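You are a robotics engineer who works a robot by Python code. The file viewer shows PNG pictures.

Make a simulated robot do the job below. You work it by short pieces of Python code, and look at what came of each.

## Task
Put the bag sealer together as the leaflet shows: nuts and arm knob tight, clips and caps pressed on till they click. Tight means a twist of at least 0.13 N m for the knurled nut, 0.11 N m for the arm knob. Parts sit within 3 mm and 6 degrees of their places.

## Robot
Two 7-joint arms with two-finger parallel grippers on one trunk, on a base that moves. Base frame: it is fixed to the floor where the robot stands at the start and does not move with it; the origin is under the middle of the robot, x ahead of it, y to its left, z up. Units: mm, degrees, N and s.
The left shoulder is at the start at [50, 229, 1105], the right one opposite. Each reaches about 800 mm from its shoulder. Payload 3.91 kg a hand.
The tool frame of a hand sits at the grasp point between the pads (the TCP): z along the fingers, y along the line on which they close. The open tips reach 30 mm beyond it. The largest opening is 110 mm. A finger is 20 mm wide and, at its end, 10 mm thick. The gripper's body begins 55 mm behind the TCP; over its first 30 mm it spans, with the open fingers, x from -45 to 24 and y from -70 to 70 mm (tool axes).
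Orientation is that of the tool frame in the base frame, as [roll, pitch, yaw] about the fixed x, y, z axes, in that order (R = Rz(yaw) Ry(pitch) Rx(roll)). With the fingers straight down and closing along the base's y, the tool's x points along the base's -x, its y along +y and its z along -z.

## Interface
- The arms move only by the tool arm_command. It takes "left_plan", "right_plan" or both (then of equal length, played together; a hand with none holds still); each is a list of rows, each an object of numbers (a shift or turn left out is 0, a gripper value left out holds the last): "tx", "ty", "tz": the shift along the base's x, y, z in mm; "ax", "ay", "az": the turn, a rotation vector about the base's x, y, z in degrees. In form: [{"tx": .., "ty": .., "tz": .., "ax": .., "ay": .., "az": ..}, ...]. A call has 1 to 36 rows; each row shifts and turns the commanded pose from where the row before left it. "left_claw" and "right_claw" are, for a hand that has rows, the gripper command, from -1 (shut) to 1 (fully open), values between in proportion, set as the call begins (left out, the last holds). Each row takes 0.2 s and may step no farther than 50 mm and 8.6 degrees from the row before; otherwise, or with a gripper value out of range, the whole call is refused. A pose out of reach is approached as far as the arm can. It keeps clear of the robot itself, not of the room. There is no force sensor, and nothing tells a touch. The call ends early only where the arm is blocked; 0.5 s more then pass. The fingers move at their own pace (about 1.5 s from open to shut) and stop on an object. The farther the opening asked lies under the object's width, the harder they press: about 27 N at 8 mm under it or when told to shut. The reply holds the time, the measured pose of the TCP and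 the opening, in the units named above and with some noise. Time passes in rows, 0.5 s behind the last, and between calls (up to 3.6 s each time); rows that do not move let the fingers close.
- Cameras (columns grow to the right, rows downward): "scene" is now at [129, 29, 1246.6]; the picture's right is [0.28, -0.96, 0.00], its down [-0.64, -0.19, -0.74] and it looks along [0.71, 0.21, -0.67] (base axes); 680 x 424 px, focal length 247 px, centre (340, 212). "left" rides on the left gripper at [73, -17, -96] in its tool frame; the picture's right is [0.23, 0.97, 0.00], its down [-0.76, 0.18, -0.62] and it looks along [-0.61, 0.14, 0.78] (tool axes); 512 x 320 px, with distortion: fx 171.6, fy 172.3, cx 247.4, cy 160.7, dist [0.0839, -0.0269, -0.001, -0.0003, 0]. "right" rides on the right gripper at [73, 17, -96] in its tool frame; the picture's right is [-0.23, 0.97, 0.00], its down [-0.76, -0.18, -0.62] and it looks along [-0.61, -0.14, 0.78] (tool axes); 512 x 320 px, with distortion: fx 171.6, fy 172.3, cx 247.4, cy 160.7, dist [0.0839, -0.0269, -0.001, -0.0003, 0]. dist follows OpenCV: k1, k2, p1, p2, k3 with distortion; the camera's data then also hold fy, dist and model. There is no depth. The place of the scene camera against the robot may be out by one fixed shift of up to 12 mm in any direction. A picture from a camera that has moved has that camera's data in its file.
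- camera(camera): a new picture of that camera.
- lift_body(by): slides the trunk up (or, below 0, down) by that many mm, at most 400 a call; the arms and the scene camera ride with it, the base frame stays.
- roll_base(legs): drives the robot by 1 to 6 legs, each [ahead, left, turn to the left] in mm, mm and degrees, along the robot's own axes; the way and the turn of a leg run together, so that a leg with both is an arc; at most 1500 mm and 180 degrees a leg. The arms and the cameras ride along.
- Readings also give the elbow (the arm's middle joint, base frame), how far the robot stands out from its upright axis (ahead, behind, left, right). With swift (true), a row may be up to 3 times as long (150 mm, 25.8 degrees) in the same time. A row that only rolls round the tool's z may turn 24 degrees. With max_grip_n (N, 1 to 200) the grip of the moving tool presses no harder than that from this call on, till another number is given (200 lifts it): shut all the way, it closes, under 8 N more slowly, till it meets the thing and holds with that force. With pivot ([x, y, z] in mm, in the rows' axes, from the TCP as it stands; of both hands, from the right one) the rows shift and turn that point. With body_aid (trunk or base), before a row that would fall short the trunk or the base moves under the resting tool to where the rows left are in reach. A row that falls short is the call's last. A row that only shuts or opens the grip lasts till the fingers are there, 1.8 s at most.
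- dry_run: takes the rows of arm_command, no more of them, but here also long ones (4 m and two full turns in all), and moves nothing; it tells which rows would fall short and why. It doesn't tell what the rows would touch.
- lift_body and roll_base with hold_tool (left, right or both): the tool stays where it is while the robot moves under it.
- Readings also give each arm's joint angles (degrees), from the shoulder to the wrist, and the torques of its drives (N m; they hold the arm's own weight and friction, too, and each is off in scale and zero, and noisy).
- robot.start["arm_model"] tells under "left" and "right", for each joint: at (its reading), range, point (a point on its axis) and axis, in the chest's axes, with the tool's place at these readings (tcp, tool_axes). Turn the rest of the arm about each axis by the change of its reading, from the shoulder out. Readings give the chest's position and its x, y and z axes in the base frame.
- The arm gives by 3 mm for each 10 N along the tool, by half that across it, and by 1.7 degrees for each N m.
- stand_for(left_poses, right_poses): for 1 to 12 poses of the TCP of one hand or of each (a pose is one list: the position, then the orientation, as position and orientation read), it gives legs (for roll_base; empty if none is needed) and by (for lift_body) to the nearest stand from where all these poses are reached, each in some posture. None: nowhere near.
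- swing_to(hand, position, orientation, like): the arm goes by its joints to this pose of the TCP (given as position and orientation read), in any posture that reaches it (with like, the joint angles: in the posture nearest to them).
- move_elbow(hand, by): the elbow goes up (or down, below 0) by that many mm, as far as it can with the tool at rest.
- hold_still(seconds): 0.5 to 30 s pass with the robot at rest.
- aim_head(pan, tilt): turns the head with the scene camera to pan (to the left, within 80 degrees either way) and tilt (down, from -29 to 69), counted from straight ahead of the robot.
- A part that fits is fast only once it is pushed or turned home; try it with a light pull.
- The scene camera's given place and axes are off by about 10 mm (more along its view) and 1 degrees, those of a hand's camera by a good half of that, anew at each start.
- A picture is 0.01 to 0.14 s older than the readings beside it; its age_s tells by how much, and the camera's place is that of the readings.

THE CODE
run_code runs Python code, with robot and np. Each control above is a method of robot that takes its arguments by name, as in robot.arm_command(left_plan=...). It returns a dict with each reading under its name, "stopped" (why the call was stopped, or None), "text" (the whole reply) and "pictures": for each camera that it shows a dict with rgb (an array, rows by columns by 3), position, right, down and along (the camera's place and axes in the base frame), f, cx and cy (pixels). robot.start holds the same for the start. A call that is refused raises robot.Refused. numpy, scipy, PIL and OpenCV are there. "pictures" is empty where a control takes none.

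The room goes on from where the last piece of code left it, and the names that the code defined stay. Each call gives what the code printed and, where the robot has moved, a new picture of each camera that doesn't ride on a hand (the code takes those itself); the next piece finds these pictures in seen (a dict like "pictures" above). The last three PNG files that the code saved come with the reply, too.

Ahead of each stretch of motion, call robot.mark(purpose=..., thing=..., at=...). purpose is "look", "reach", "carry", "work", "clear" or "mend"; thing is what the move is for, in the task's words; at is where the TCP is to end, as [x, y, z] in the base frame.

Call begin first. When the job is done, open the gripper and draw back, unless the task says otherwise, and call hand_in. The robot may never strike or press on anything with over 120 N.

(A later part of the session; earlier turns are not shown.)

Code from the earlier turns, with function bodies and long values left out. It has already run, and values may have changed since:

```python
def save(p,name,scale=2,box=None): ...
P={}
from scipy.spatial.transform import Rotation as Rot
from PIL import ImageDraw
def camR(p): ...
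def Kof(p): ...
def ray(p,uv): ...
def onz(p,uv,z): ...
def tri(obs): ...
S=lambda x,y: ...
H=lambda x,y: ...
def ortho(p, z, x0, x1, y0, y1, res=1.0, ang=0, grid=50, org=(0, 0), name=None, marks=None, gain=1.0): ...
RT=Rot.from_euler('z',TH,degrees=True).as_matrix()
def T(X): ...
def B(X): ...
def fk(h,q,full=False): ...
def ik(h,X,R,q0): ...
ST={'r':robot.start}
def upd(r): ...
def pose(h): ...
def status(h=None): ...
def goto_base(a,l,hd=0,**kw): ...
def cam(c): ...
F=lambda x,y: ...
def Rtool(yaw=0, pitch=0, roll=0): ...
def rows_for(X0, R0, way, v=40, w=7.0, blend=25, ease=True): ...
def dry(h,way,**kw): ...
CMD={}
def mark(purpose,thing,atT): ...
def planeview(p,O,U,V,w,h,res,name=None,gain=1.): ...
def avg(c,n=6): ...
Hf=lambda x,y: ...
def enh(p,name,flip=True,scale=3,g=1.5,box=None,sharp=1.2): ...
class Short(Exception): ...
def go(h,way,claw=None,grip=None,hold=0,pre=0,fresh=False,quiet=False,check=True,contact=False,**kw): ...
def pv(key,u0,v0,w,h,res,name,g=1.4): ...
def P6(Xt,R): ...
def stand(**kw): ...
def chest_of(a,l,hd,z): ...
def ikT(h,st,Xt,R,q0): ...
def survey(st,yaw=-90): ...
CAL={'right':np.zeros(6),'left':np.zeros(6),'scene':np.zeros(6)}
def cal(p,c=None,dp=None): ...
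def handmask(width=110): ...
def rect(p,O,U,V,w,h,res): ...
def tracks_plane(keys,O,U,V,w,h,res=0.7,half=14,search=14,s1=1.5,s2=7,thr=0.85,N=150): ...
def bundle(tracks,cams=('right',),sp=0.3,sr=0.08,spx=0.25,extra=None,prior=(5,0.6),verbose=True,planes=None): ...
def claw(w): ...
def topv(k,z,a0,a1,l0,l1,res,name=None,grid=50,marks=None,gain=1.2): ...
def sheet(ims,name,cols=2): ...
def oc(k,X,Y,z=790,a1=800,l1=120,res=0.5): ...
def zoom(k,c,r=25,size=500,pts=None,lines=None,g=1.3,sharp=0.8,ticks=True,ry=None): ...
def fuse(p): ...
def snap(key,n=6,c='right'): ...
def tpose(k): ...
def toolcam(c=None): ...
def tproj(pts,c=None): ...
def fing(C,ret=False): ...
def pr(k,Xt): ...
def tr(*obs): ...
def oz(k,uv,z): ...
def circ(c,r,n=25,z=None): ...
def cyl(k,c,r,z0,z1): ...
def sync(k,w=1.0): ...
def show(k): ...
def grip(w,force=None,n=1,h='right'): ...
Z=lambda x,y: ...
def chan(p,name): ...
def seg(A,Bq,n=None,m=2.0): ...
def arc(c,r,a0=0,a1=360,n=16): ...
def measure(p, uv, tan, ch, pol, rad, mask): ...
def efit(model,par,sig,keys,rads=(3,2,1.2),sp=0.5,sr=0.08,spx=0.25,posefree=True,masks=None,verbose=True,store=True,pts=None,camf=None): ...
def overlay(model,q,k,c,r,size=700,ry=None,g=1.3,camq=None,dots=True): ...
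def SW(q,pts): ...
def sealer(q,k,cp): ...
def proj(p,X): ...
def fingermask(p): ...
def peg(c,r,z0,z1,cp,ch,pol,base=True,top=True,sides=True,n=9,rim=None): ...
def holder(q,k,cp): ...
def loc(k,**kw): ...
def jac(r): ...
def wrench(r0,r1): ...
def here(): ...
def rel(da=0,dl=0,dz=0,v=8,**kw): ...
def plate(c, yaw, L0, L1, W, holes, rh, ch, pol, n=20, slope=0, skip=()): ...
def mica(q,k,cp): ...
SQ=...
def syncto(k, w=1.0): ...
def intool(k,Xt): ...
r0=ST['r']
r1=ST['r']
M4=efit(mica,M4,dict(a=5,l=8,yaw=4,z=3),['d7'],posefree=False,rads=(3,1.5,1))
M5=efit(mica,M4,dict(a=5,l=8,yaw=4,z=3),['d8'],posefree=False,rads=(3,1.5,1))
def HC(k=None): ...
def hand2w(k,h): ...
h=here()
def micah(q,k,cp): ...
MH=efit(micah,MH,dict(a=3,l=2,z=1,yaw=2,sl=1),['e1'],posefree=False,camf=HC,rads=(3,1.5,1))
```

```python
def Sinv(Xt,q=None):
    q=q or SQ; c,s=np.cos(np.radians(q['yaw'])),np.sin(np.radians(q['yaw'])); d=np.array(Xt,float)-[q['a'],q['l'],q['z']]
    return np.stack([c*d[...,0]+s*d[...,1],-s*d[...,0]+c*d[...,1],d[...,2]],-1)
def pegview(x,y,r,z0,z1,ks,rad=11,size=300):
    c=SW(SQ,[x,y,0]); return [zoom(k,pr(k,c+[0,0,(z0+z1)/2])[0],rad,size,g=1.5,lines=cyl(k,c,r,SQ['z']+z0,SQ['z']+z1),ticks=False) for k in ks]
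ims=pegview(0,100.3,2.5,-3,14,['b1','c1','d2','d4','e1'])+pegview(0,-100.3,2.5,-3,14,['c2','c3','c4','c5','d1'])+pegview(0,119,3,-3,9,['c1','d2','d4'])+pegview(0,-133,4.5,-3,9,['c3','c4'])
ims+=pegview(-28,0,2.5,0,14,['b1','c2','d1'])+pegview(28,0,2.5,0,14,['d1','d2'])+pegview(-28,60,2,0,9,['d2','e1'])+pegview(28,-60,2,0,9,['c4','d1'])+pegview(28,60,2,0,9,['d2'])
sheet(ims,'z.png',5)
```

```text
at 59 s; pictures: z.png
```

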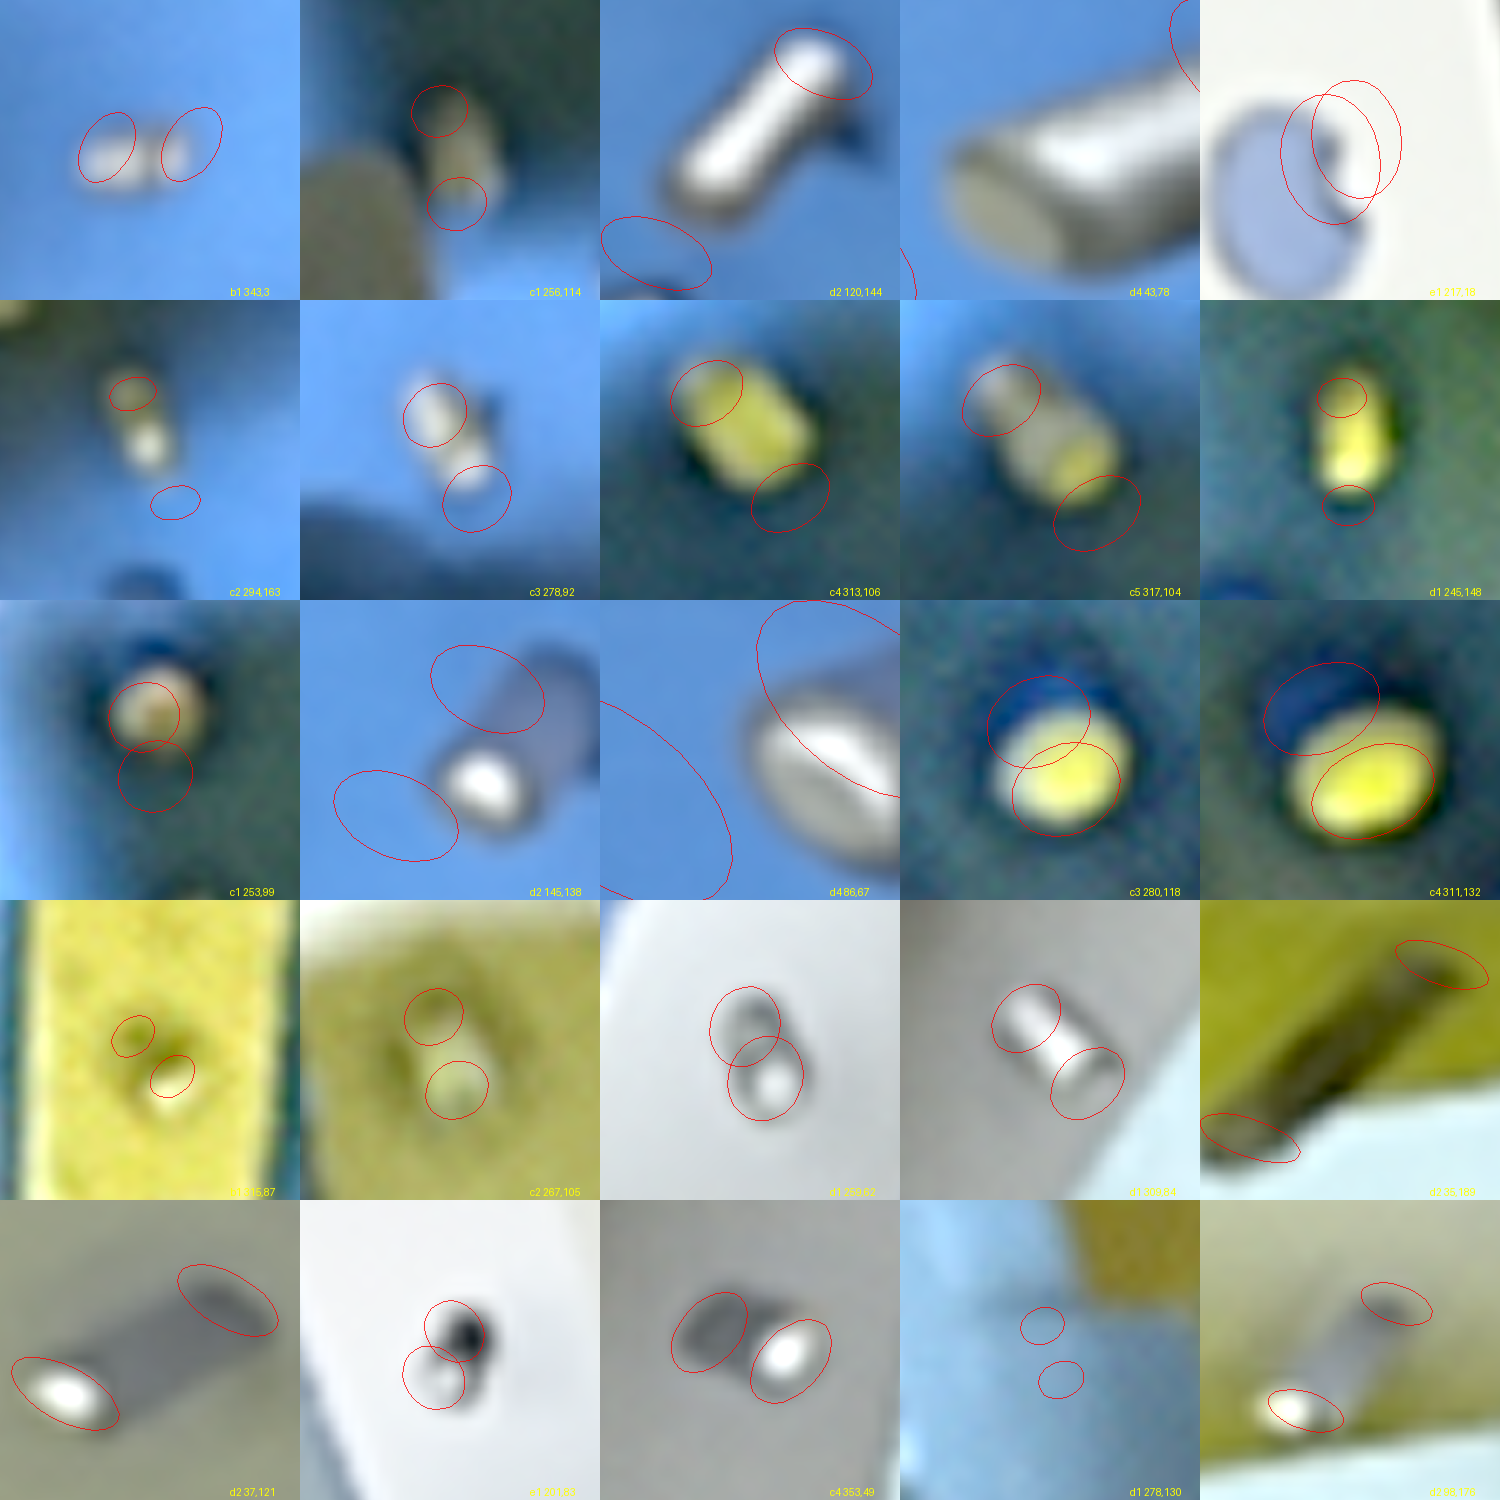

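```python
def shift(d,dyaw=0,via=None,**kw):
    X,R=CMD['right']; R2=Rot.from_euler('z',dyaw,degrees=True).as_matrix()@R; way=[]
    if via is not None: way.append((X+B(via),R2))
    way.append((X+B(d),R2)); return go('right',way,**kw)
shift([0,0.6,-24.5],v=12,hold=1); snap('e2')
def occ_hand(k,pts): P[k]['occ']=[proj(HC(),B(pts))]
box=lambda a0,a1,w,z:[[a,l,z] for a in(a0,a1) for l in(-w,w)]
P['e2']['occ']=[proj(HC(),B(box(-88,80,12.5,-28)))]; loc('e2')
def stud(k,x,y,r=2.5,z0=-3,z1=10.5): c=SW(SQ,[x,y,0]); return cyl(k,c,r,SQ['z']+z0,SQ['z']+z1)
for s in(-1,1): print('hole',Sinv(hand2w('e2',[MH['a']+s*100.4,MH['l'],-30])))
L=stud('e2',0,100.2)+[pr('e2',circ(SW(SQ,[0,100.2,10.5]),1.7))]
sheet([zoom('e2',(224,33),14,600,lines=L),overlay(sealer,SQ,'e2',(245,100),100,600)],'z.png')
s=seen['scene']
```

```text
rows 5 err T [0.97 1.5  0.6 ] rot [-0.3  -0.1   0.35]
right T [ 587.07 -352.4   901.1 ] zdir [ 0.   -0.01 -1.  ] yaw -88.9 w 20.6 q [88.4, 107.7, -91.6, 121.3, -91.4, 87.3, -46.9]
t 59.7 base [108.11 -76.74] 30.7 chest z 1104.9 stopped None

  e2 26 med 0.07 in 1.00 [-0.13 -1.14 -0.26 -0.03  0.   -0.03]
e2 TCP [ 586.29 -354.07  899.26] zdir [  0.06  -0.3  -57.3 ] yaw -89.01 w 20.6 ('cmd-diff', array([ 0.19, -0.17, -1.24]))
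hole [  0.01 100.5   12.67]
hole [   0.79 -100.29   13.73]
at 60 s; pictures: scene, z.png
```

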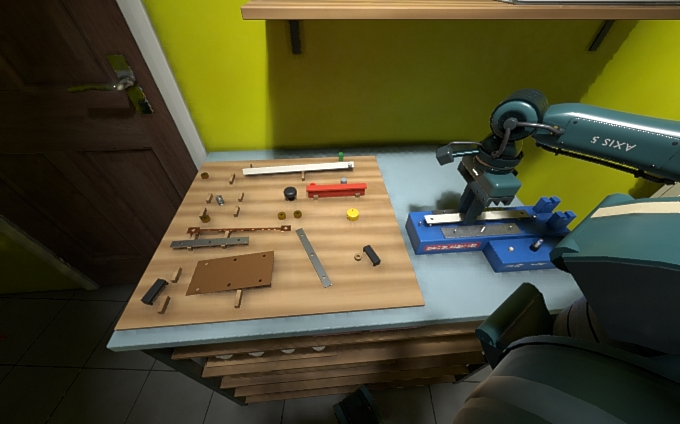

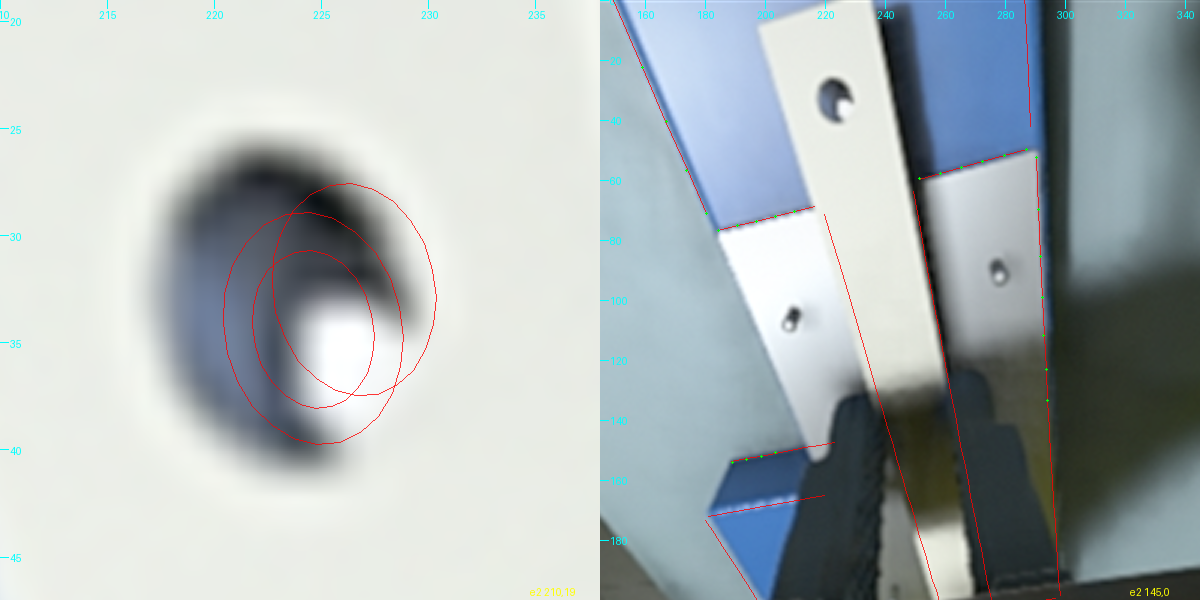

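```python
loc('d4',rads=(4,2,1))
PG={'sL':(0,100,10.5),'sR':(0,-100,10.5),'FL':(-28,60,8.5),'BL':(28,60,8.5),'FR':(-28,-60,8.5),'BR':(28,-60,8.5),'F':(-28,0,14),'B':(28,0,14),'g':(0,121.5,7),'spr':(0,-133,7)}
ims=[];items=[]
for k in ['c2','c3','c4','c5','d1','d2','d4','e1','e2']:
    m=fingermask(P[k])
    for n,v in PG.items():
        u=pr(k,SW(SQ,v))[0]; ui=np.round(u).astype(int)
        if 6<ui[0]<505 and 6<ui[1]<200 and m[ui[1],ui[0]]:
            im=zoom(k,u,8,208,g=1.2,ticks=False,sharp=1.0); d=ImageDraw.Draw(im); d.text((3,3),'%d %s'%(len(items),n),fill=(255,0,255)); ims.append(im); items.append((k,n,ui-8))
sheet(ims,'z.png',7); print(len(items))
```

```text
d4 30 med 0.20 in 0.83 [-0.75 -1.04  0.89 -0.1   0.01 -0.03]
d4 TCP [ 652.93 -210.56  845.92] zdir [ -0.03   0.23 -57.3 ] yaw 0.79 w 33.0 ('cmd-diff', array([-0.06, -0.55, -0.08]))
37
at 60 s; pictures: z.png
```

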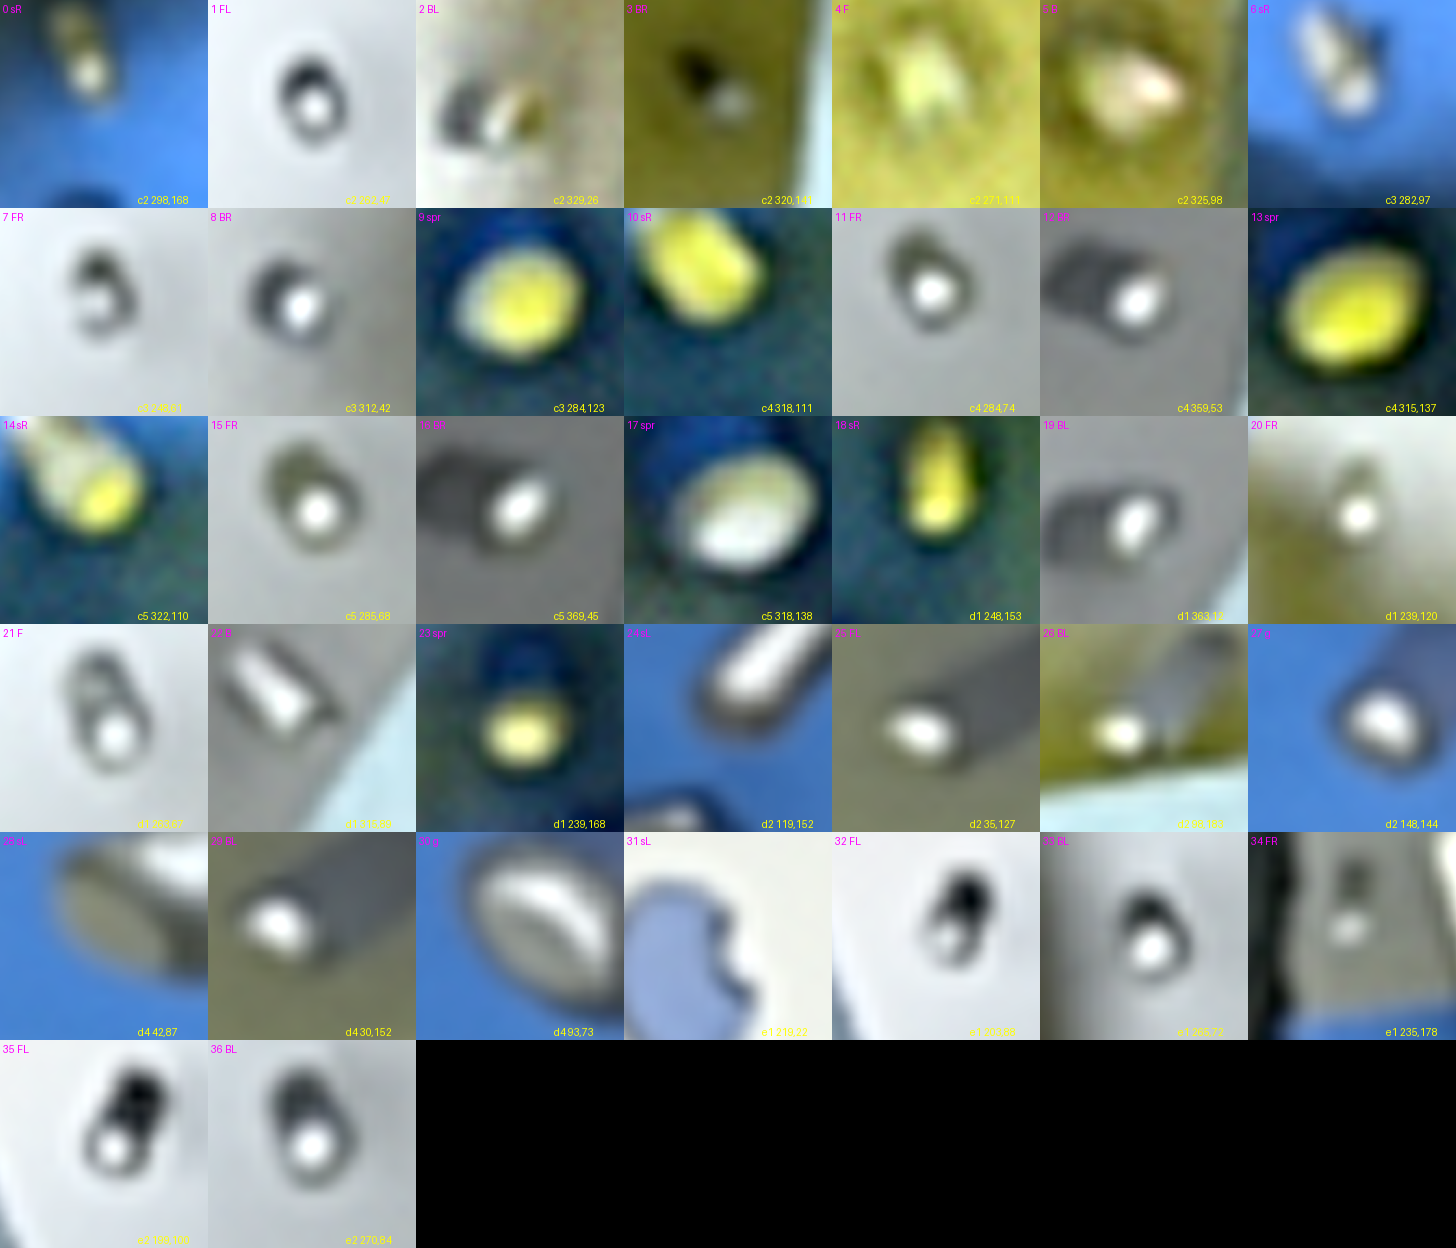

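```python
picks={0:(92,78),1:(314,108),3:(728,101),6:(1352,98),7:(97,305),8:(302,308),9:(523,312),11:(931,292),12:(1137,303),13:(1360,328),14:(108,505),15:(316,511),16:(522,507),17:(748,538),18:(937,515),19:(1136,524),20:(1358,515),21:(115,736),23:(524,738),24:(738,715),25:(921,733),26:(1120,735),27:(1378,742),28:(110,930),29:(278,925),30:(525,955),32:(948,940),33:(1152,948),34:(1348,929),35:(113,1148),36:(313,1146)}
OBS=[(items[i][0],items[i][1],items[i][2]+np.array([x%208,y%208])/13.) for i,(x,y) in picks.items()]+[('e2','sL',np.array([226.3,36.0]))]
def pegpos(q,n):
    return {'sL':(0,q['sy'],q['sz']),'sR':(0,-q['sy'],q['sz']),'FL':(-q['px'],q['py'],q['pz']),'BL':(q['px'],q['py'],q['pz']),'FR':(-q['px'],-q['py'],q['pz']),'BR':(q['px'],-q['py'],q['pz']),
     'F':(-q['px'],0,q['fz']),'B':(q['px'],0,q['fz']),'g':(0,q['gy'],q['gz']),'spr':(0,q['ry'],q['rz'])}[n]
def sealer(q,k,cp):
    E=[]; cx,cy=cp[0]-q['a'],cp[1]-q['l']; sg=lambda A,Bq,n=8:seg(SW(q,A),SW(q,Bq),n); skip=P[k].get('skip',()) ; skip=tuple(skip)+tuple(SKIP)
    yn,yf=q['yn'],q['yf']
    for nm,(x0,x1) in (('F',(-39,-11.5)),('B',(11.5,39))):
        if nm+'n' not in skip: E.append((sg([x1,yn,0],[x0,yn,0],6),'blue',-1))
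        if nm+'f' not in skip: E.append((sg([x0,yf,0],[x1,yf,0],6),'blue',-1))
    if 'Fi' not in skip: E.append((sg([q['xFi'],yf,0],[q['xFi'],yn,0],24),'blue',-1))
    if 'Bi' not in skip: E.append((sg([q['xBi'],yn,0],[q['xBi'],yf,0],24),'blue',-1))
    if 'Bo' not in skip: E.append((sg([q['xBo'],yf,0],[q['xBo'],yn,0],16),'blue',-1))
    if 'Fo' not in skip: E.append((sg([q['xFo'],yn,0],[q['xFo'],yf,0],16),'blue',-1))
    w=q['wb']; zt=q['zt']
    if 'back' not in skip: E.append((sg([w,yn+4,-4],[w,128,-4],6),'blue',1)); E.append((sg([w,-135,-4],[w,yf-6,-4],6),'blue',1))
    if cy>q['y1']+5: E.append((sg([38,q['y1'],zt],[-38,q['y1'],zt],10),'blue',1))
    elif cy<q['y1']-2: E.append((sg([38,q['y1t'],-4],[-38,q['y1t'],-4],10),'blue',1))
    if cx<q['wf']-5: E.append((sg([q['wf'],128,zt],[q['wf'],-10,zt],16),'blue',1))
    elif cx>q['wf']: E.append((sg([q['wft'],128,-4],[q['wft'],-10,-4],16),'blue',1))
    zc=q['zc']; z=zt if cx<q['xc'] else zc; E.append((sg([q['xc'],q['yc']-2,z],[q['xc'],-165,z],20),'blue',1))
    z=zt if cy>q['yc'] else zc; E.append((sg([-46,q['yc'],z],[q['xc']+2,q['yc'],z],8),'blue',1))
    return E
SKIP=[]
def efit(model,par,sig,keys,rads=(3,2,1.2),sp=0.5,sr=0.08,spx=0.25,posefree=True,masks=None,verbose=True,store=True,pts=None,camf=None,extra=None):
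    names=[n for n in par if sig.get(n,0)>0]; x=np.array([par[n] for n in names],float); x0=x.copy(); sg=np.array([sig[n] for n in names],float); npar=len(x)
    free=[k for k in keys if posefree is True or (posefree and k in posefree)]
    x=np.r_[x,np.concatenate([P[k].get('dp',np.zeros(6)) for k in free]) if free else []]
    M={k:(masks[k] if masks and k in masks else (fingermask(P[k]) if P[k]['cam']=='right' else np.ones(P[k]['rgb'].shape[:2],np.uint8))) for k in keys}
    def getp(x): q=dict(par); q.update(zip(names,x[:npar])); return q
    def cm(x,k):
        if camf: return camf(k)
        c=np.array([x[names.index('c%d'%i)] for i in range(6)]) if 'c0' in names and P[k]['cam']=='right' else None
        return cal(P[k],c,dp=x[npar+6*free.index(k):][:6] if k in free else None)
    for rad in rads:
        ms={}
        for k in keys:
            c=cm(x,k); out=[]
            for (W,Tn),ch,pol in model(getp(x),k,T(c['position'])):
                uv=proj(c,B(W)); t=proj(c,B(W+0.1*Tn))-uv; t/=np.linalg.norm(t,axis=1)[:,None]+1e-12
                cc=(B(W)-c['position'])@camR(c); o=list(measure(P[k],uv,t,ch,pol,rad,M[k])); o[2]&=(cc[:,2]>0)&(np.hypot(cc[:,0],cc[:,1])<1.9*cc[:,2]); out.append(o)
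            ms[k]=[np.concatenate(z) for z in zip(*out)]
        cp={k:T(cm(x,k)['position']) for k in keys}; nW={k:len(ms[k][0]) for k in keys}; cache={}
        def f(x,split=False):
            q=getp(x); r=[]; key=x[:npar].tobytes()
            if key not in cache:
                if len(cache)>50: cache.clear()
                cache[key]={k:B(np.concatenate([e[0][0] for e in model(q,k,cp[k])])) for k in keys}
            cs={k:cm(x,k) for k in keys}
            for k in keys:
                uv,n,ok,b=ms[k]; W=cache[key][k]
                r.append((((proj(cs[k],W)-uv)*n).sum(1)/spx)[ok] if len(W)==len(uv) else np.full(ok.sum(),50.))
            ex=[(proj(cs[k],B(fn(q)))[0]-uv)/s_ for k,fn,uv,s_ in (pts or [])]
            if split: return r,ex
            r=np.concatenate(r+ex); r=np.sign(r)*np.sqrt(2*np.log1p(r*r/2))
            return np.concatenate([r,(x[:npar]-x0)/sg,(x[npar:].reshape(-1,6)/np.r_[[sp]*3,[sr]*3]).ravel()]+([extra(q)] if extra else []))
        lam=1e-4
        for it in range(12):
            r=f(x); J=np.array([(f(x+1e-4*e)-r)/1e-4 for e in np.eye(len(x))]).T; A=J.T@J
            while lam<1e5:
                dx=-np.linalg.solve(A+lam*np.diag(np.diag(A)),J.T@r)
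                if (f(x+dx)**2).sum()<(r**2).sum(): lam=max(lam/10,1e-8); break
                lam*=10
            else: break
            x=x+dx
            if abs(dx).max()<5e-3: break
    sd=np.sqrt(np.diag(np.linalg.inv(A))); q=getp(x)
    if verbose:
        if names: print(' '.join('%s=%.2f(%.2f)'%(n,q[n],sd[i]) for i,n in enumerate(names)))
        rs,ex=f(x,True)
        for k,r in zip(keys,rs): print(' ',k,len(r),'med %.2f'%(np.median(abs(r))*spx if len(r) else 0),'in %.2f'%(np.mean(abs(r)<2) if len(r) else 0),x[npar+6*free.index(k):][:6] if k in free else '')
        if pts: print('  pts',' '.join('%.1f,%.1f'%tuple(e*p_[3]) for e,p_ in zip(ex,pts)))
    if store:
        for i,k in enumerate(free): P[k]['dp']=x[npar+6*i:][:6].copy()
    efit.ms=ms; return q
P['e1']['occ']=[proj(HC(),B(box(-88,80,12.5,-28)))]
S0=dict(a=586.9,l=-383.2,z=856.3,yaw=0.76,yn=82.4,yf=-82.4,xFi=-11.5,xBi=10.6,xBo=39.4,xFo=-40,wb=41,wf=-41.5,wft=-41.5,y1=133.5,y1t=133,zt=-49.5,zc=-13.5,xc=-96,yc=-15.4,sy=100,sz=10,px=28,py=60,pz=8.5,fz=14,gy=121.5,gz=7,ry=-133,rz=7)
sg0={n:2 for n in S0}; S0.update({'c%d'%i:CAL['right'][i] for i in range(6)}); sg0.update(c0=.6,c1=.8,c2=1.2,c3=.15,c4=.15,c5=.12)
KS=['b1','c1','c2','c3','c4','c5','d1','d2','d4','e1','e2']
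PT=[(k,(lambda q,n=n:SW(q,pegpos(q,n))),uv,0.2 if n[0] in'FB' else 0.3) for k,n,uv in OBS]
import time; t0=time.time()
S1=efit(sealer,S0,sg0,KS,rads=(2.0,1.2),pts=PT,spx=0.35,sp=0.6,sr=0.1,extra=lambda q:fing({'right':np.array([q['c%d'%i] for i in range(6)])}))
print(time.time()-t0)
```

```text
a=586.72(0.25) l=-383.23(0.39) z=855.29(0.77) yaw=0.61(0.08) yn=82.89(0.19) yf=-83.01(0.19) xFi=-10.87(0.07) xBi=11.24(0.07) xBo=40.08(0.11) xFo=-39.63(0.10) wb=41.50(0.13) wf=-42.96(0.18) wft=-41.89(0.16) y1=134.70(0.38) y1t=133.00(2.00) zt=-49.07(0.47) zc=-13.22(0.54) xc=-95.90(0.25) yc=-15.71(0.14) sy=100.04(0.23) sz=9.77(0.18) px=27.88(0.07) py=59.77(0.13) pz=8.98(0.14) fz=16.44(0.74) gy=123.83(0.44) gz=9.05(0.46) ry=-132.59(0.54) rz=9.80(0.55) c0=-2.53(0.22) c1=-0.08(0.38) c2=-2.98(0.62) c3=-0.16(0.07) c4=0.14(0.08) c5=-0.07(0.07)
  b1 107 med 0.24 in 0.94 [ 0.21  0.22  0.51 -0.05 -0.01 -0.2 ]
  c1 22 med 0.24 in 1.00 [-0.15 -0.68  0.39 -0.08  0.01 -0.04]
  c2 101 med 0.18 in 0.96 [-0.24  0.43  0.42  0.03 -0.01  0.07]
  c3 72 med 0.07 in 1.00 [ 0.25 -0.03 -1.13 -0.   -0.02 -0.01]
  c4 64 med 0.10 in 0.97 [ 0.17 -0.26 -0.56  0.01 -0.01  0.01]
  c5 66 med 0.07 in 0.97 [ 0.29 -0.08 -0.58 -0.03  0.03  0.02]
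  d1 94 med 0.15 in 0.96 [ 0.22  0.12 -1.23  0.07 -0.02  0.06]
  d2 77 med 0.22 in 0.95 [ 0.7   0.37 -0.1  -0.06  0.07  0.14]
  d4 32 med 0.23 in 0.94 [-0.81  0.1   0.65 -0.01  0.03 -0.01]
  e1 44 med 0.21 in 0.89 [-0.25  0.19  0.7   0.05  0.06 -0.03]
  e2 39 med 0.18 in 0.90 [-0.35 -0.36  1.02 -0.06  0.03 -0.06]
  pts 0.7,1.5 0.1,0.1 -0.7,0.5 -0.2,-0.2 0.1,-0.2 0.4,0.0 -0.2,0.6 0.2,0.3 0.1,-0.2 0.1,-0.4 -0.8,-0.1 0.1,0.1 -0.0,-0.1 -0.1,-0.2 -0.2,-0.0 -0.0,-0.0 -0.1,0.3 -0.3,-0.0 -0.3,0.3 -1.3,0.1 -0.2,-0.0 0.5,-0.1 -0.4,0.1 -0.0,-0.1 0.1,0.8 0.1,-0.7 0.2,-0.3 0.1,0.2 0.7,-0.4 0.4,-0.1 -0.2,0.0 -0.1,-0.2
10.51329755783081
at 60 s; pictures: none, as the robot has not moved
```

```python
SQ={k:v for k,v in S1.items() if k[0]!='c'}; CAL['right']=np.array([S1['c%d'%i] for i in range(6)])
MH.update(sl=0,z=-28,s=100.2,L=113.2)
MH=efit(micah,MH,dict(a=3,l=2,z=.7,yaw=2,sl=.3,W=.5,L=1,rh=.3),['e1','e2'],posefree=False,camf=HC,rads=(2,1))
MG=dict(MH); MG=efit(micah,MG,dict(a=3,l=2,yaw=2),['e2'],posefree=False,camf=HC,rads=(2,1))
show('e2')
def ends(k,q,s,dz=0):
    u=np.array([np.cos(np.radians(q['yaw'])),np.sin(np.radians(q['yaw'])),np.tan(np.radians(q.get('sl',0)))])
    return [Sinv(hand2w(k,np.array([q['a'],q['l'],q['z']+dz])+t*s*u)) for t in(-1,1)]
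print(ends('e2',MH,100.2,-2))
```

```text
a=28.88(3.00) l=0.00(2.00) z=-28.00(0.70) yaw=-0.03(2.00) L=113.20(1.00) W=20.85(0.50) rh=3.17(0.30) sl=0.00(0.30)
  e1 0 med 0.00 in 0.00 
  e2 0 med 0.00 in 0.00 
a=28.88(3.00) l=0.00(2.00) yaw=-0.03(2.00)
  e2 0 med 0.00 in 0.00 
e2 TCP [ 586.29 -353.29  900.59] zdir [  0.02  -0.32 -57.3 ] yaw -89.04 w 20.6 ('cmd-diff', array([0.19, 0.61, 0.09]))
[array([ -0.47, 101.09,  14.9 ]), array([  0.63, -99.3 ,  16.03])]
at 60 s; pictures: none, as the robot has not moved
```

```python
def handfit(model,par,sig,keys,rads=(2,1),**kw):
    ms={k:fingermask({'st':P[k]['st']}) for k in keys}
    return efit(model,par,sig,keys,posefree=False,camf=HC,masks=ms,rads=rads,**kw)
MH=handfit(micah,MH,dict(a=3,l=2,z=.7,yaw=2,sl=.3,W=.5,L=1,rh=.3),['e1','e2'])
print(ends('e2',MH,100.2,-2))
L=stud('e2',0,100,2.5,-3,9.8)+[pr('e2',circ(SW(SQ,[0,100,9.8]),1.7))]+[proj(HC(),B(circ([MH['a']-100.2,MH['l'],-28],MH['rh'])))]
zoom('e2',(224,33),14,500,lines=L).save('z.png')
```

```text
a=28.23(0.05) l=-0.17(0.11) z=-27.88(0.68) yaw=-0.14(0.06) L=113.04(0.11) W=21.14(0.14) rh=3.39(0.04) sl=0.21(0.28)
  e1 36 med 0.13 in 0.92 
  e2 35 med 0.08 in 0.97 
[array([ -0.45, 101.74,  14.65]), array([  0.26, -98.65,  16.51])]
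at 60 s; pictures: z.png
```

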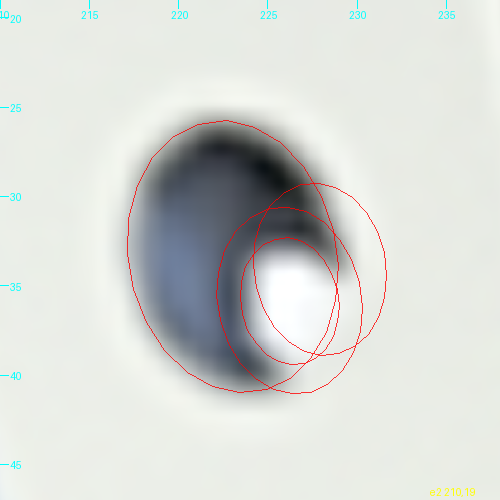

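```python
r0=ST['r']; shift([0.1,-1.5,-13.5],dyaw=-0.2,via=[0.1,-1.5,-2.5],v=4,blend=1,contact=True); wrench(r0,ST['r']); snap('e3')
P['e3']['occ']=P['e2']['occ']; loc('e3')
M6=handfit(micah,MH,dict(a=3,l=2,z=2,yaw=2,sl=2),['e3']); print(ends('e3',M6,100.2,-2))
sheet([zoom('e3',(245,100),100,600),zoom(seen['scene'],(485,222),75,900,ry=50)],'z.png')
```

```text
rows 5 err T [-0.68  0.62 -0.3 ] rot [ 0.   -0.2   0.25]
right T [ 585.52 -354.78  886.7 ] zdir [ 0.  0. -1.] yaw -89.2 w 20.6 q [87.3, 107.9, -93.3, 120.9, -92.4, 84.4, -47.1]
t 60.9 base [108.11 -76.74] 30.7 chest z 1105.0 stopped None
force on the thing (a,l,z) [-0.2   0.18  0.33] dtq [-0.07 -0.17  0.14  0.31 -0.02  0.02  0.03]
  e3 34 med 0.12 in 0.97 [ 0.21  0.24  1.06 -0.02  0.   -0.  ]
e3 TCP [ 586.22 -355.25  887.91] zdir [  0.15   0.01 -57.3 ] yaw -89.25 w 20.6 ('cmd-diff', array([0.02, 0.15, 0.91]))
a=28.29(0.04) l=-0.39(0.18) z=-29.57(0.97) yaw=-0.23(0.12) sl=-0.41(0.63)
  e3 45 med 0.10 in 0.84 
[array([-0.27, 99.91,  1.79]), array([  -0.6 , -100.49,    0.32])]
at 61 s; pictures: scene, z.png
```

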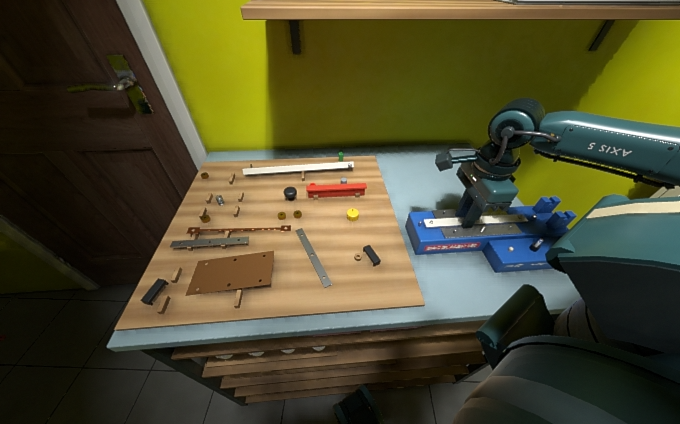

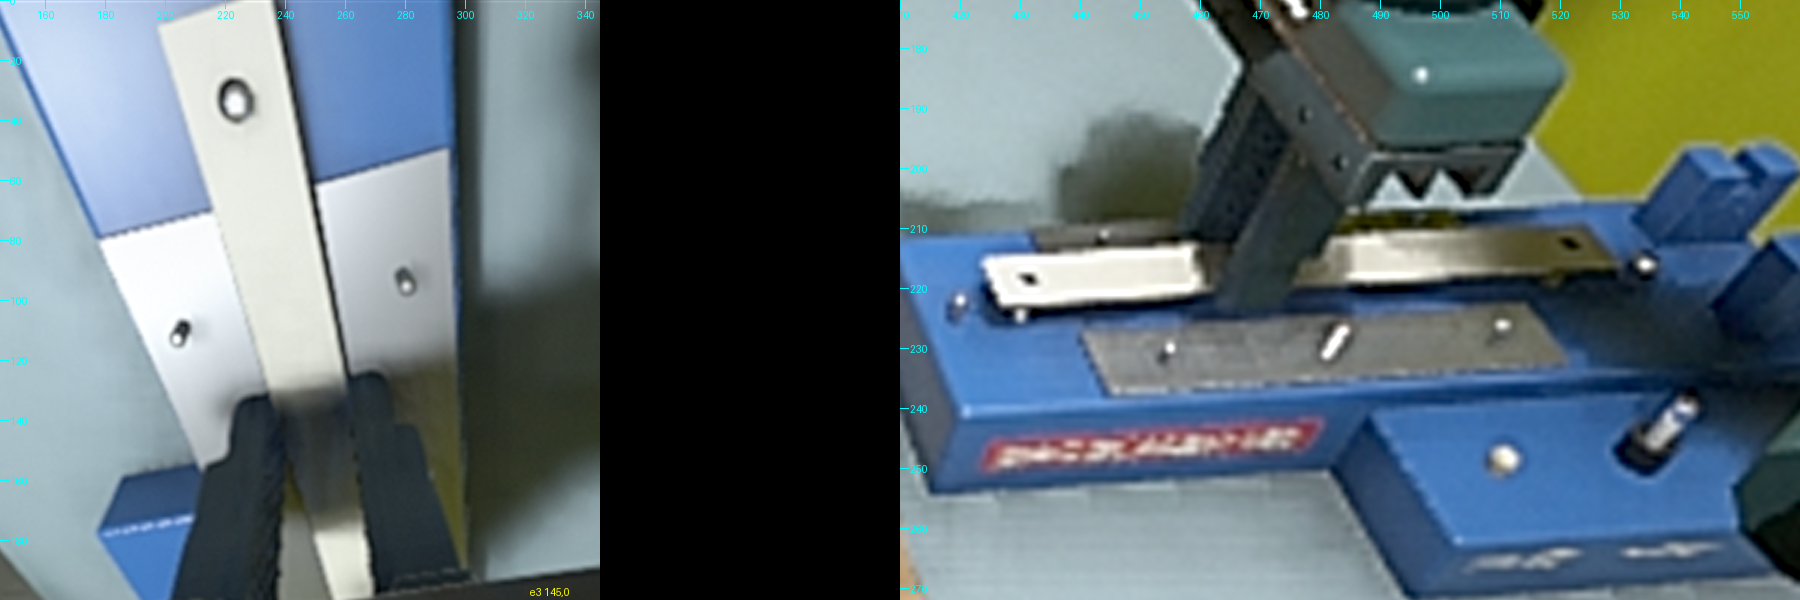

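```python
shift([0,0,-2],v=3,contact=True,quiet=True)
mark('clear','white strip',[590,-330,935])
grip(28)
h=here()
go('right',[(B(h+[0,0,25]),None,20),(B([585,-300,950]),Rtool(-90))],blend=15,hold=1); snap('e4'); loc('e4')
s=avg('scene',4); P['s7']=s
sheet([zoom('e4',(255,100),100,700),zoom('s7',(485,222),75,900,ry=50)],'z.png')
```

```text
w 28.0 t 62.3 tq [2.78, 0.53, 7.93, -0.81, 0.05, -0.02, 0.11] None
rows 6 err T [ 0.34  0.59 -0.4 ] rot [ 0.  -0.1  0.2]
right T [ 585.34 -299.41  949.6 ] zdir [ 0.  0. -1.] yaw -89.8 w 28.0 q [91.2, 99.8, -83.4, 123.8, -85.9, 96.5, -35.5]
t 64.3 base [108.11 -76.74] 30.7 chest z 1102.0 stopped None
  e4 36 med 0.27 in 0.92 [ 0.05 -0.27 -0.43 -0.01  0.03  0.18]
e4 TCP [ 585.23 -300.34  948.89] zdir [  0.05   0.04 -57.3 ] yaw -89.59 w 28.0 ('cmd-diff', array([ 0.23, -0.34, -1.11]))
at 64 s; pictures: scene, z.png
```

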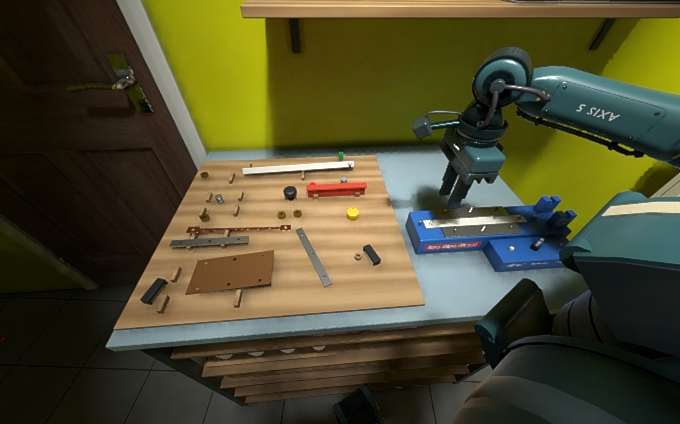

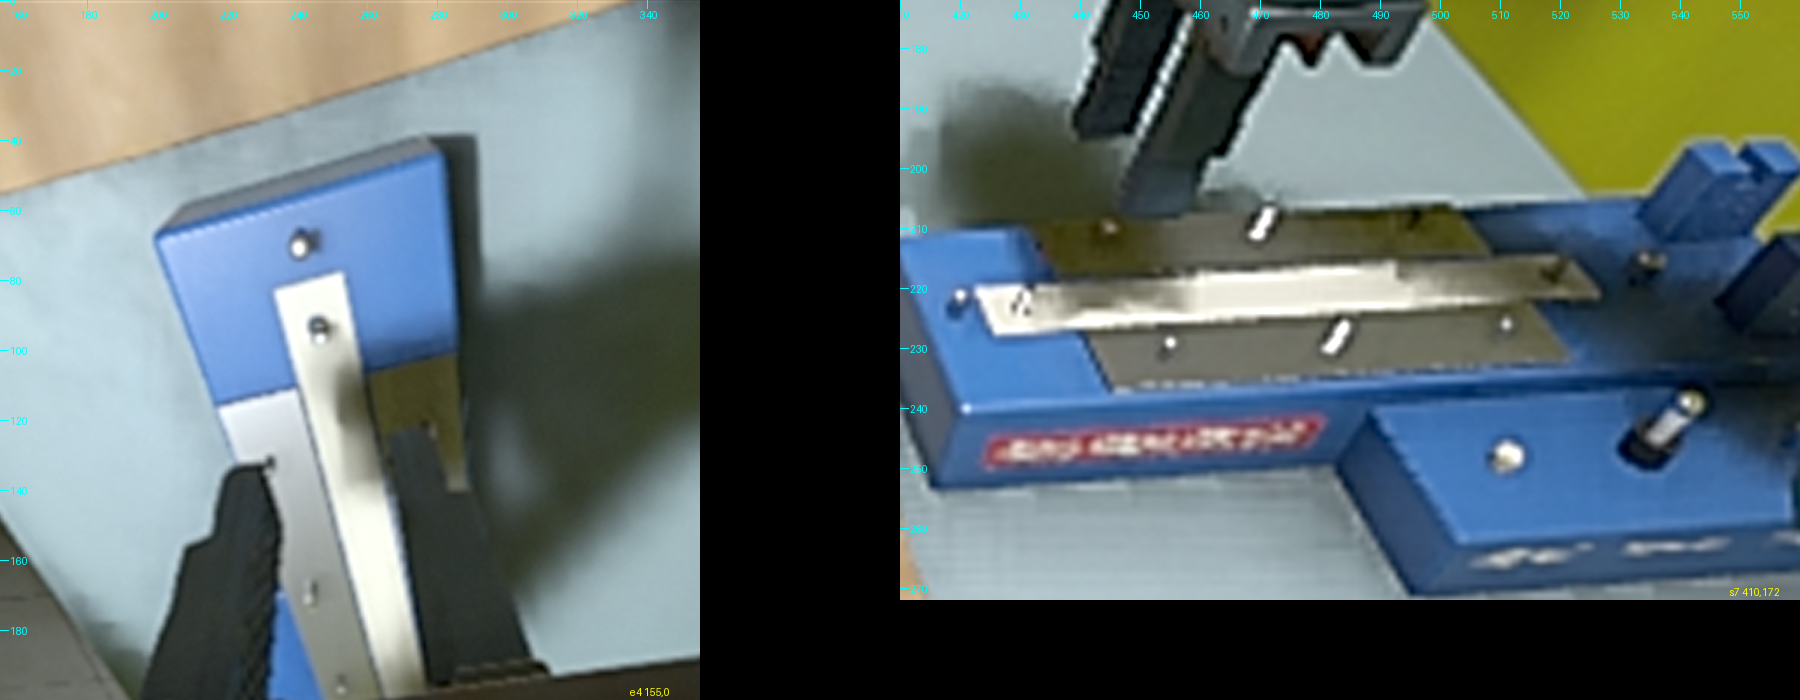

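```python
SKIP=['Fi','Bi']
mark('reach','heating wire',[628,165,860])
go('right',[(B([580,165,925]),Rtool(-90))],hold=1,v=45); snap('f1'); show('f1')
enh(P['f1'],'r.png',False,4,g=1.2,box=(80,0,480,215))
```

```text
rows 14 err T [-0.37 -0.83 -0.4 ] rot [ 0.  -0.1  0.2]
right T [579.63 164.17 924.6 ] zdir [ 0.  0. -1.] yaw -89.8 w 28.0 q [90.0, 12.8, -88.4, 72.1, -90.5, 91.5, -0.4]
t 67.4 base [108.11 -76.74] 30.7 chest z 1105.9 stopped None
f1 TCP [579.53 164.43 923.48] zdir [  0.11  -0.02 -57.3 ] yaw -89.85 w 28.0 ('cmd-diff', array([-0.47, -0.57, -1.52]))
at 67 s; pictures: scene, r.png
```

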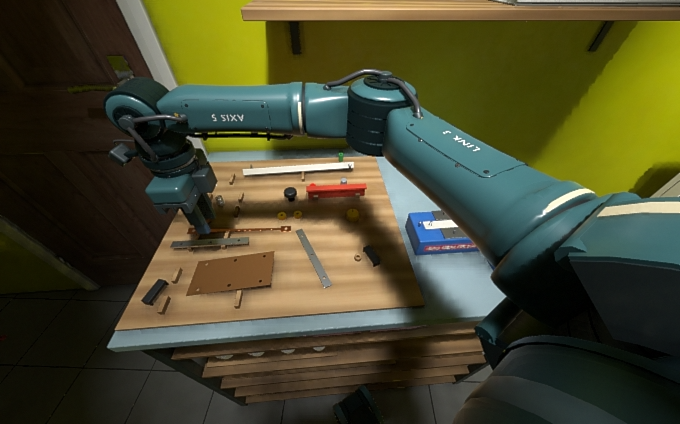

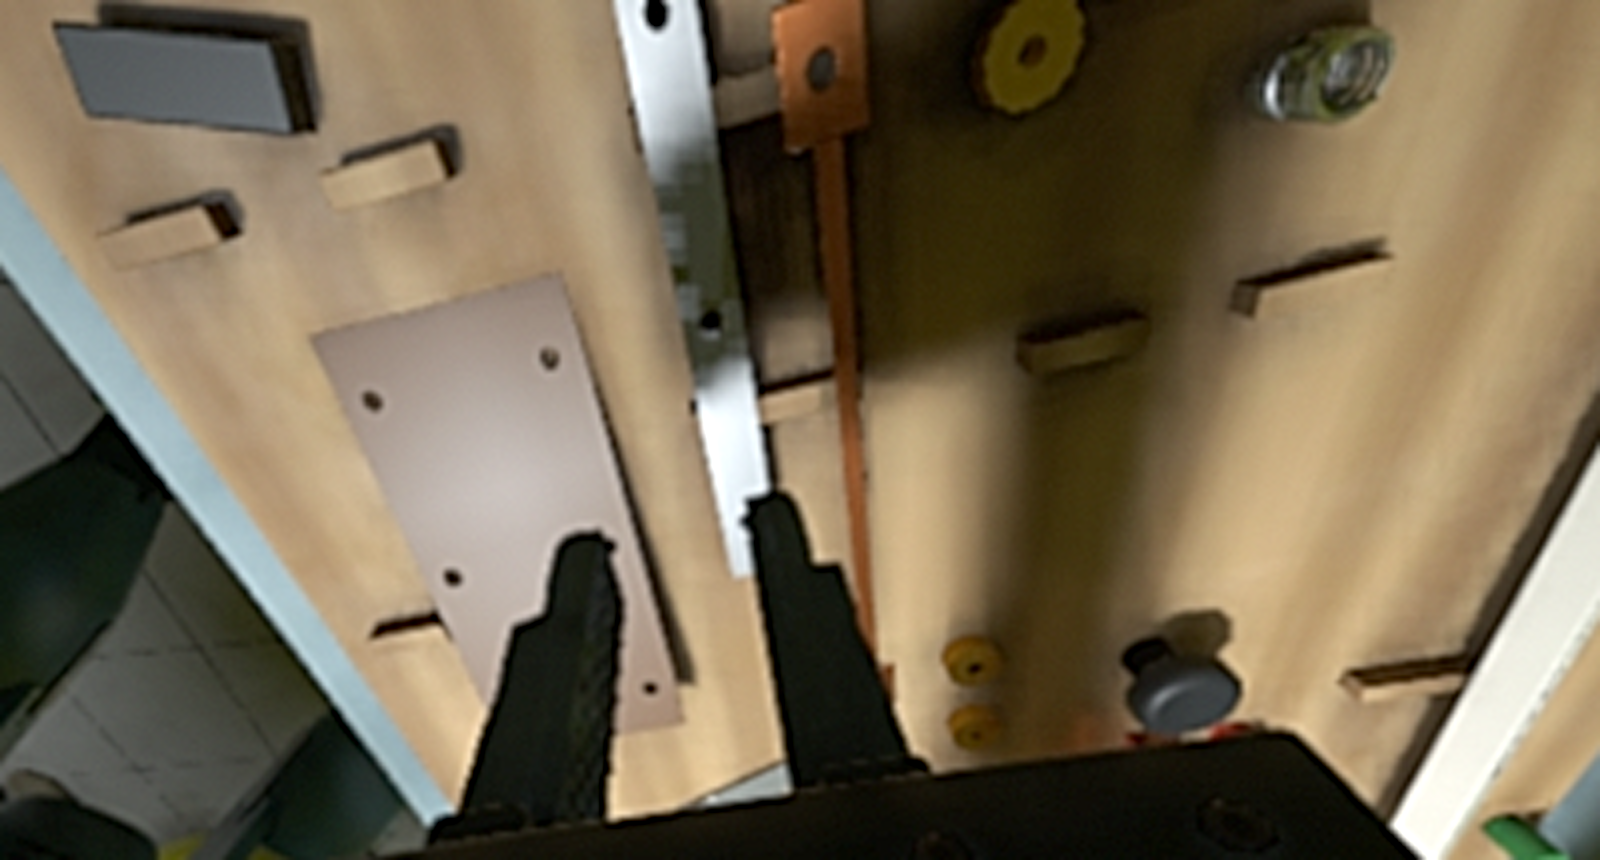

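```python
def wire(q,k,cp):
    c=[q['a'],q['l'],q['z']]; E=plate(c,q['yaw'],-q['L1'],q['L1'],q['W'],[],0,'red',1,n=30,slope=q['sl'],skip=(1,3))
    for s in(-1,1):
        a,b=sorted([s*q['L1'],s*q['L2']]); E+=plate(c,q['yaw'],a,b,q['W2'],[(s*100,0)],q['rh'],'red',1,n=5,slope=q['sl'],skip=(3,) if s>0 else (1,))
    return E
def bar(q,k,cp): return plate([q['a'],q['l'],q['z']],q['yaw'],-q['L'],q['L'],q['W'],[(-60,0),(0,0),(60,0)],q['rh'],'blue',1,n=24,slope=q['sl'])
G=lambda x,y:(x/4+80-.5,y/4-.5)
a=tr(('f1',G(822,68)),('s5',F(484,576)),('scene',S(312,345))); b=np.array([634.2,33.5,810])
WQ=dict(a=(a[0]+b[0])/2,l=(a[1]+b[1])/2,z=(a[2]+b[2])/2,yaw=np.degrees(np.arctan2(a[1]-b[1],a[0]-b[0])),sl=np.degrees(np.arctan2(a[2]-b[2],200)),L1=88,L2=112,W=4.5,W2=17,rh=3.3)
WQ=efit(wire,WQ,dict(a=3,l=3,z=3,yaw=2,sl=2,L1=2,L2=2,W=1,W2=2,rh=.5),['f1','a0','a1'],rads=(4,2,1),posefree=['f1'])
b1=tr(('f1',G(657,13)),('s5',F(453,607)),('scene',S(274,388))); b2=tr(('f1',G(710,322)),('s5',F(524,606)),('scene',S(374,377)))
b3=tr(('a0',H(1127,57)),('s5',F(595,597)),('scene',S(477,371)))
sheet([overlay(wire,WQ,'f1',(275,60),65,700),overlay(wire,WQ,'a1',(400,55),65,700)],'z.png')
for uv in [(760,402),(765,425),(830,380),(832,408),(720,92),(724,128),(778,72),(780,112)]: print(oz('f1',G(*uv),821))
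```

```text
[626.09 232.43 828.75] [0.8, 0.7, 0.3]
a=629.60(0.47) l=132.88(0.17) z=818.92(0.77) yaw=92.21(0.12) sl=5.07(0.25) L1=88.00(2.00) L2=110.72(0.20) W=5.96(0.09) W2=18.13(0.17) rh=3.23(0.06)
  f1 54 med 0.17 in 0.91 [ 0.13 -0.11  0.12 -0.01 -0.01  0.  ]
  a0 51 med 0.28 in 0.69 
  a1 54 med 0.17 in 0.85 
[594.3  248.23 825.41] [0.7, 0.9, 0.6]
[594.03 189.53 825.66] [0.6, 1.5, 1.7]
[592.36 127.87 829.78] [0.6, 1.7, 1.3]
[604.03 164.93 821.  ]
[604.55 157.95 821.  ]
[624.15 166.4  821.  ]
[624.15 158.36 821.  ]
[604.54 233.81 821.  ]
[604.35 227.56 821.  ]
[617.5  234.12 821.  ]
[617.15 227.39 821.  ]
at 67 s; pictures: z.png
```

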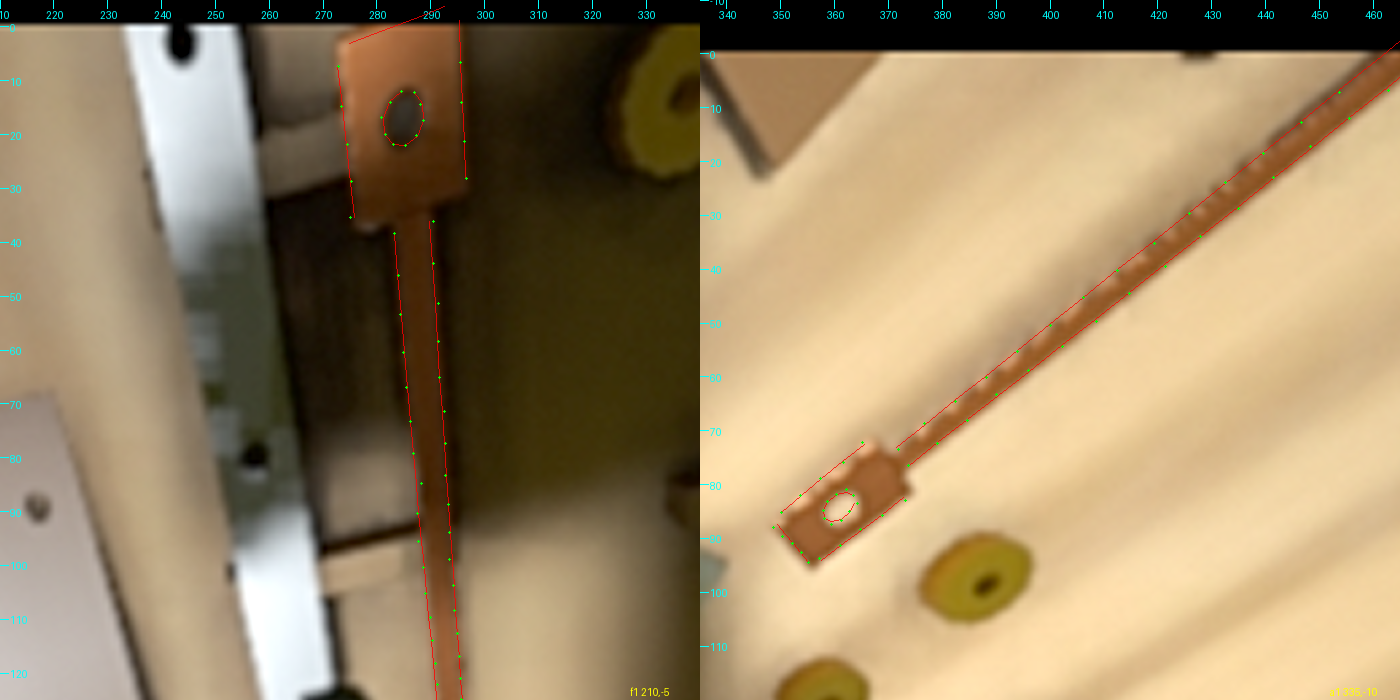

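```python
def udir(q): 
    u=np.array([np.cos(np.radians(q['yaw'])),np.sin(np.radians(q['yaw'])),np.tan(np.radians(q['sl']))]); return u/np.linalg.norm(u)
def gpose(q,off,depth,dyaw=-180):
    R=Rtool(q['yaw']+dyaw,-q['sl']); pt=np.array([q['a'],q['l'],q['z']])+off*udir(q); zd=T(R[:,2]); return pt-depth*zd,R,zd
g,R,zd=gpose(WQ,47,27)
CMD['right']=(CMD['right'][0]+0.7*(tpose('f1')[0]-CMD['right'][0]),CMD['right'][1])
mark('reach','heating wire',g)
go('right',[(B(g-35*zd),R),(B(g-12*zd),R,12)],claw=claw(14),v=25,blend=12,hold=1); snap('f2'); show('f2')
def tohand(k,q):
    X,R=tpose(k); M=RT.T@Rtool(0)@R.T   # world -> hand picture frame
    c=M@(B([q['a'],q['l'],q['z']])-X); u=M@B(udir(q)); o=dict(q); o.update(a=c[0],l=c[1],z=c[2],yaw=np.degrees(np.arctan2(u[1],u[0])),sl=np.degrees(np.arcsin(u[2]))); return o
WH=tohand('f2',WQ); print({k:round(v,2) for k,v in WH.items()})
WH=handfit(wire,WH,dict(a=3,l=3,z=1,yaw=2,sl=.4,W=.5,W2=.3,rh=.2),['f2'],rads=(5,2,1))
overlay(wire,WH,'f2',(245,100),100,800,camq=HC()).save('z.png')
```

```text
rows 8 err T [ 0.3  -0.18  1.37] rot [ 0.03 -0.1  -0.12]
right T [628.22 176.03 863.3 ] zdir [-0.    0.09 -1.  ] yaw -87.9 w 13.9 q [83.7, 11.8, -89.4, 60.9, -94.0, 81.5, -12.7]
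t 69.4 base [108.11 -76.74] 30.7 chest z 1105.9 stopped None
f2 TCP [627.75 175.66 862.42] zdir [ -0.11   5.07 -57.08] yaw -87.85 w 13.9 ('cmd-diff', array([-0.17, -0.55,  0.49]))
{'a': np.float64(46.5), 'l': np.float64(0.17), 'z': np.float64(-39.54), 'yaw': np.float64(-179.95), 'sl': np.float64(0.0), 'L1': np.float64(88.0), 'L2': np.float64(110.72), 'W': np.float64(5.96), 'W2': np.float64(18.13), 'rh': np.float64(3.23)}
a=46.94(0.20) l=0.66(0.16) z=-39.59(0.92) yaw=-179.99(0.09) sl=-0.01(0.39) W=6.36(0.14) W2=18.05(0.17) rh=3.21(0.06)
  f2 40 med 0.15 in 0.90
at 69 s; pictures: scene, z.png
```

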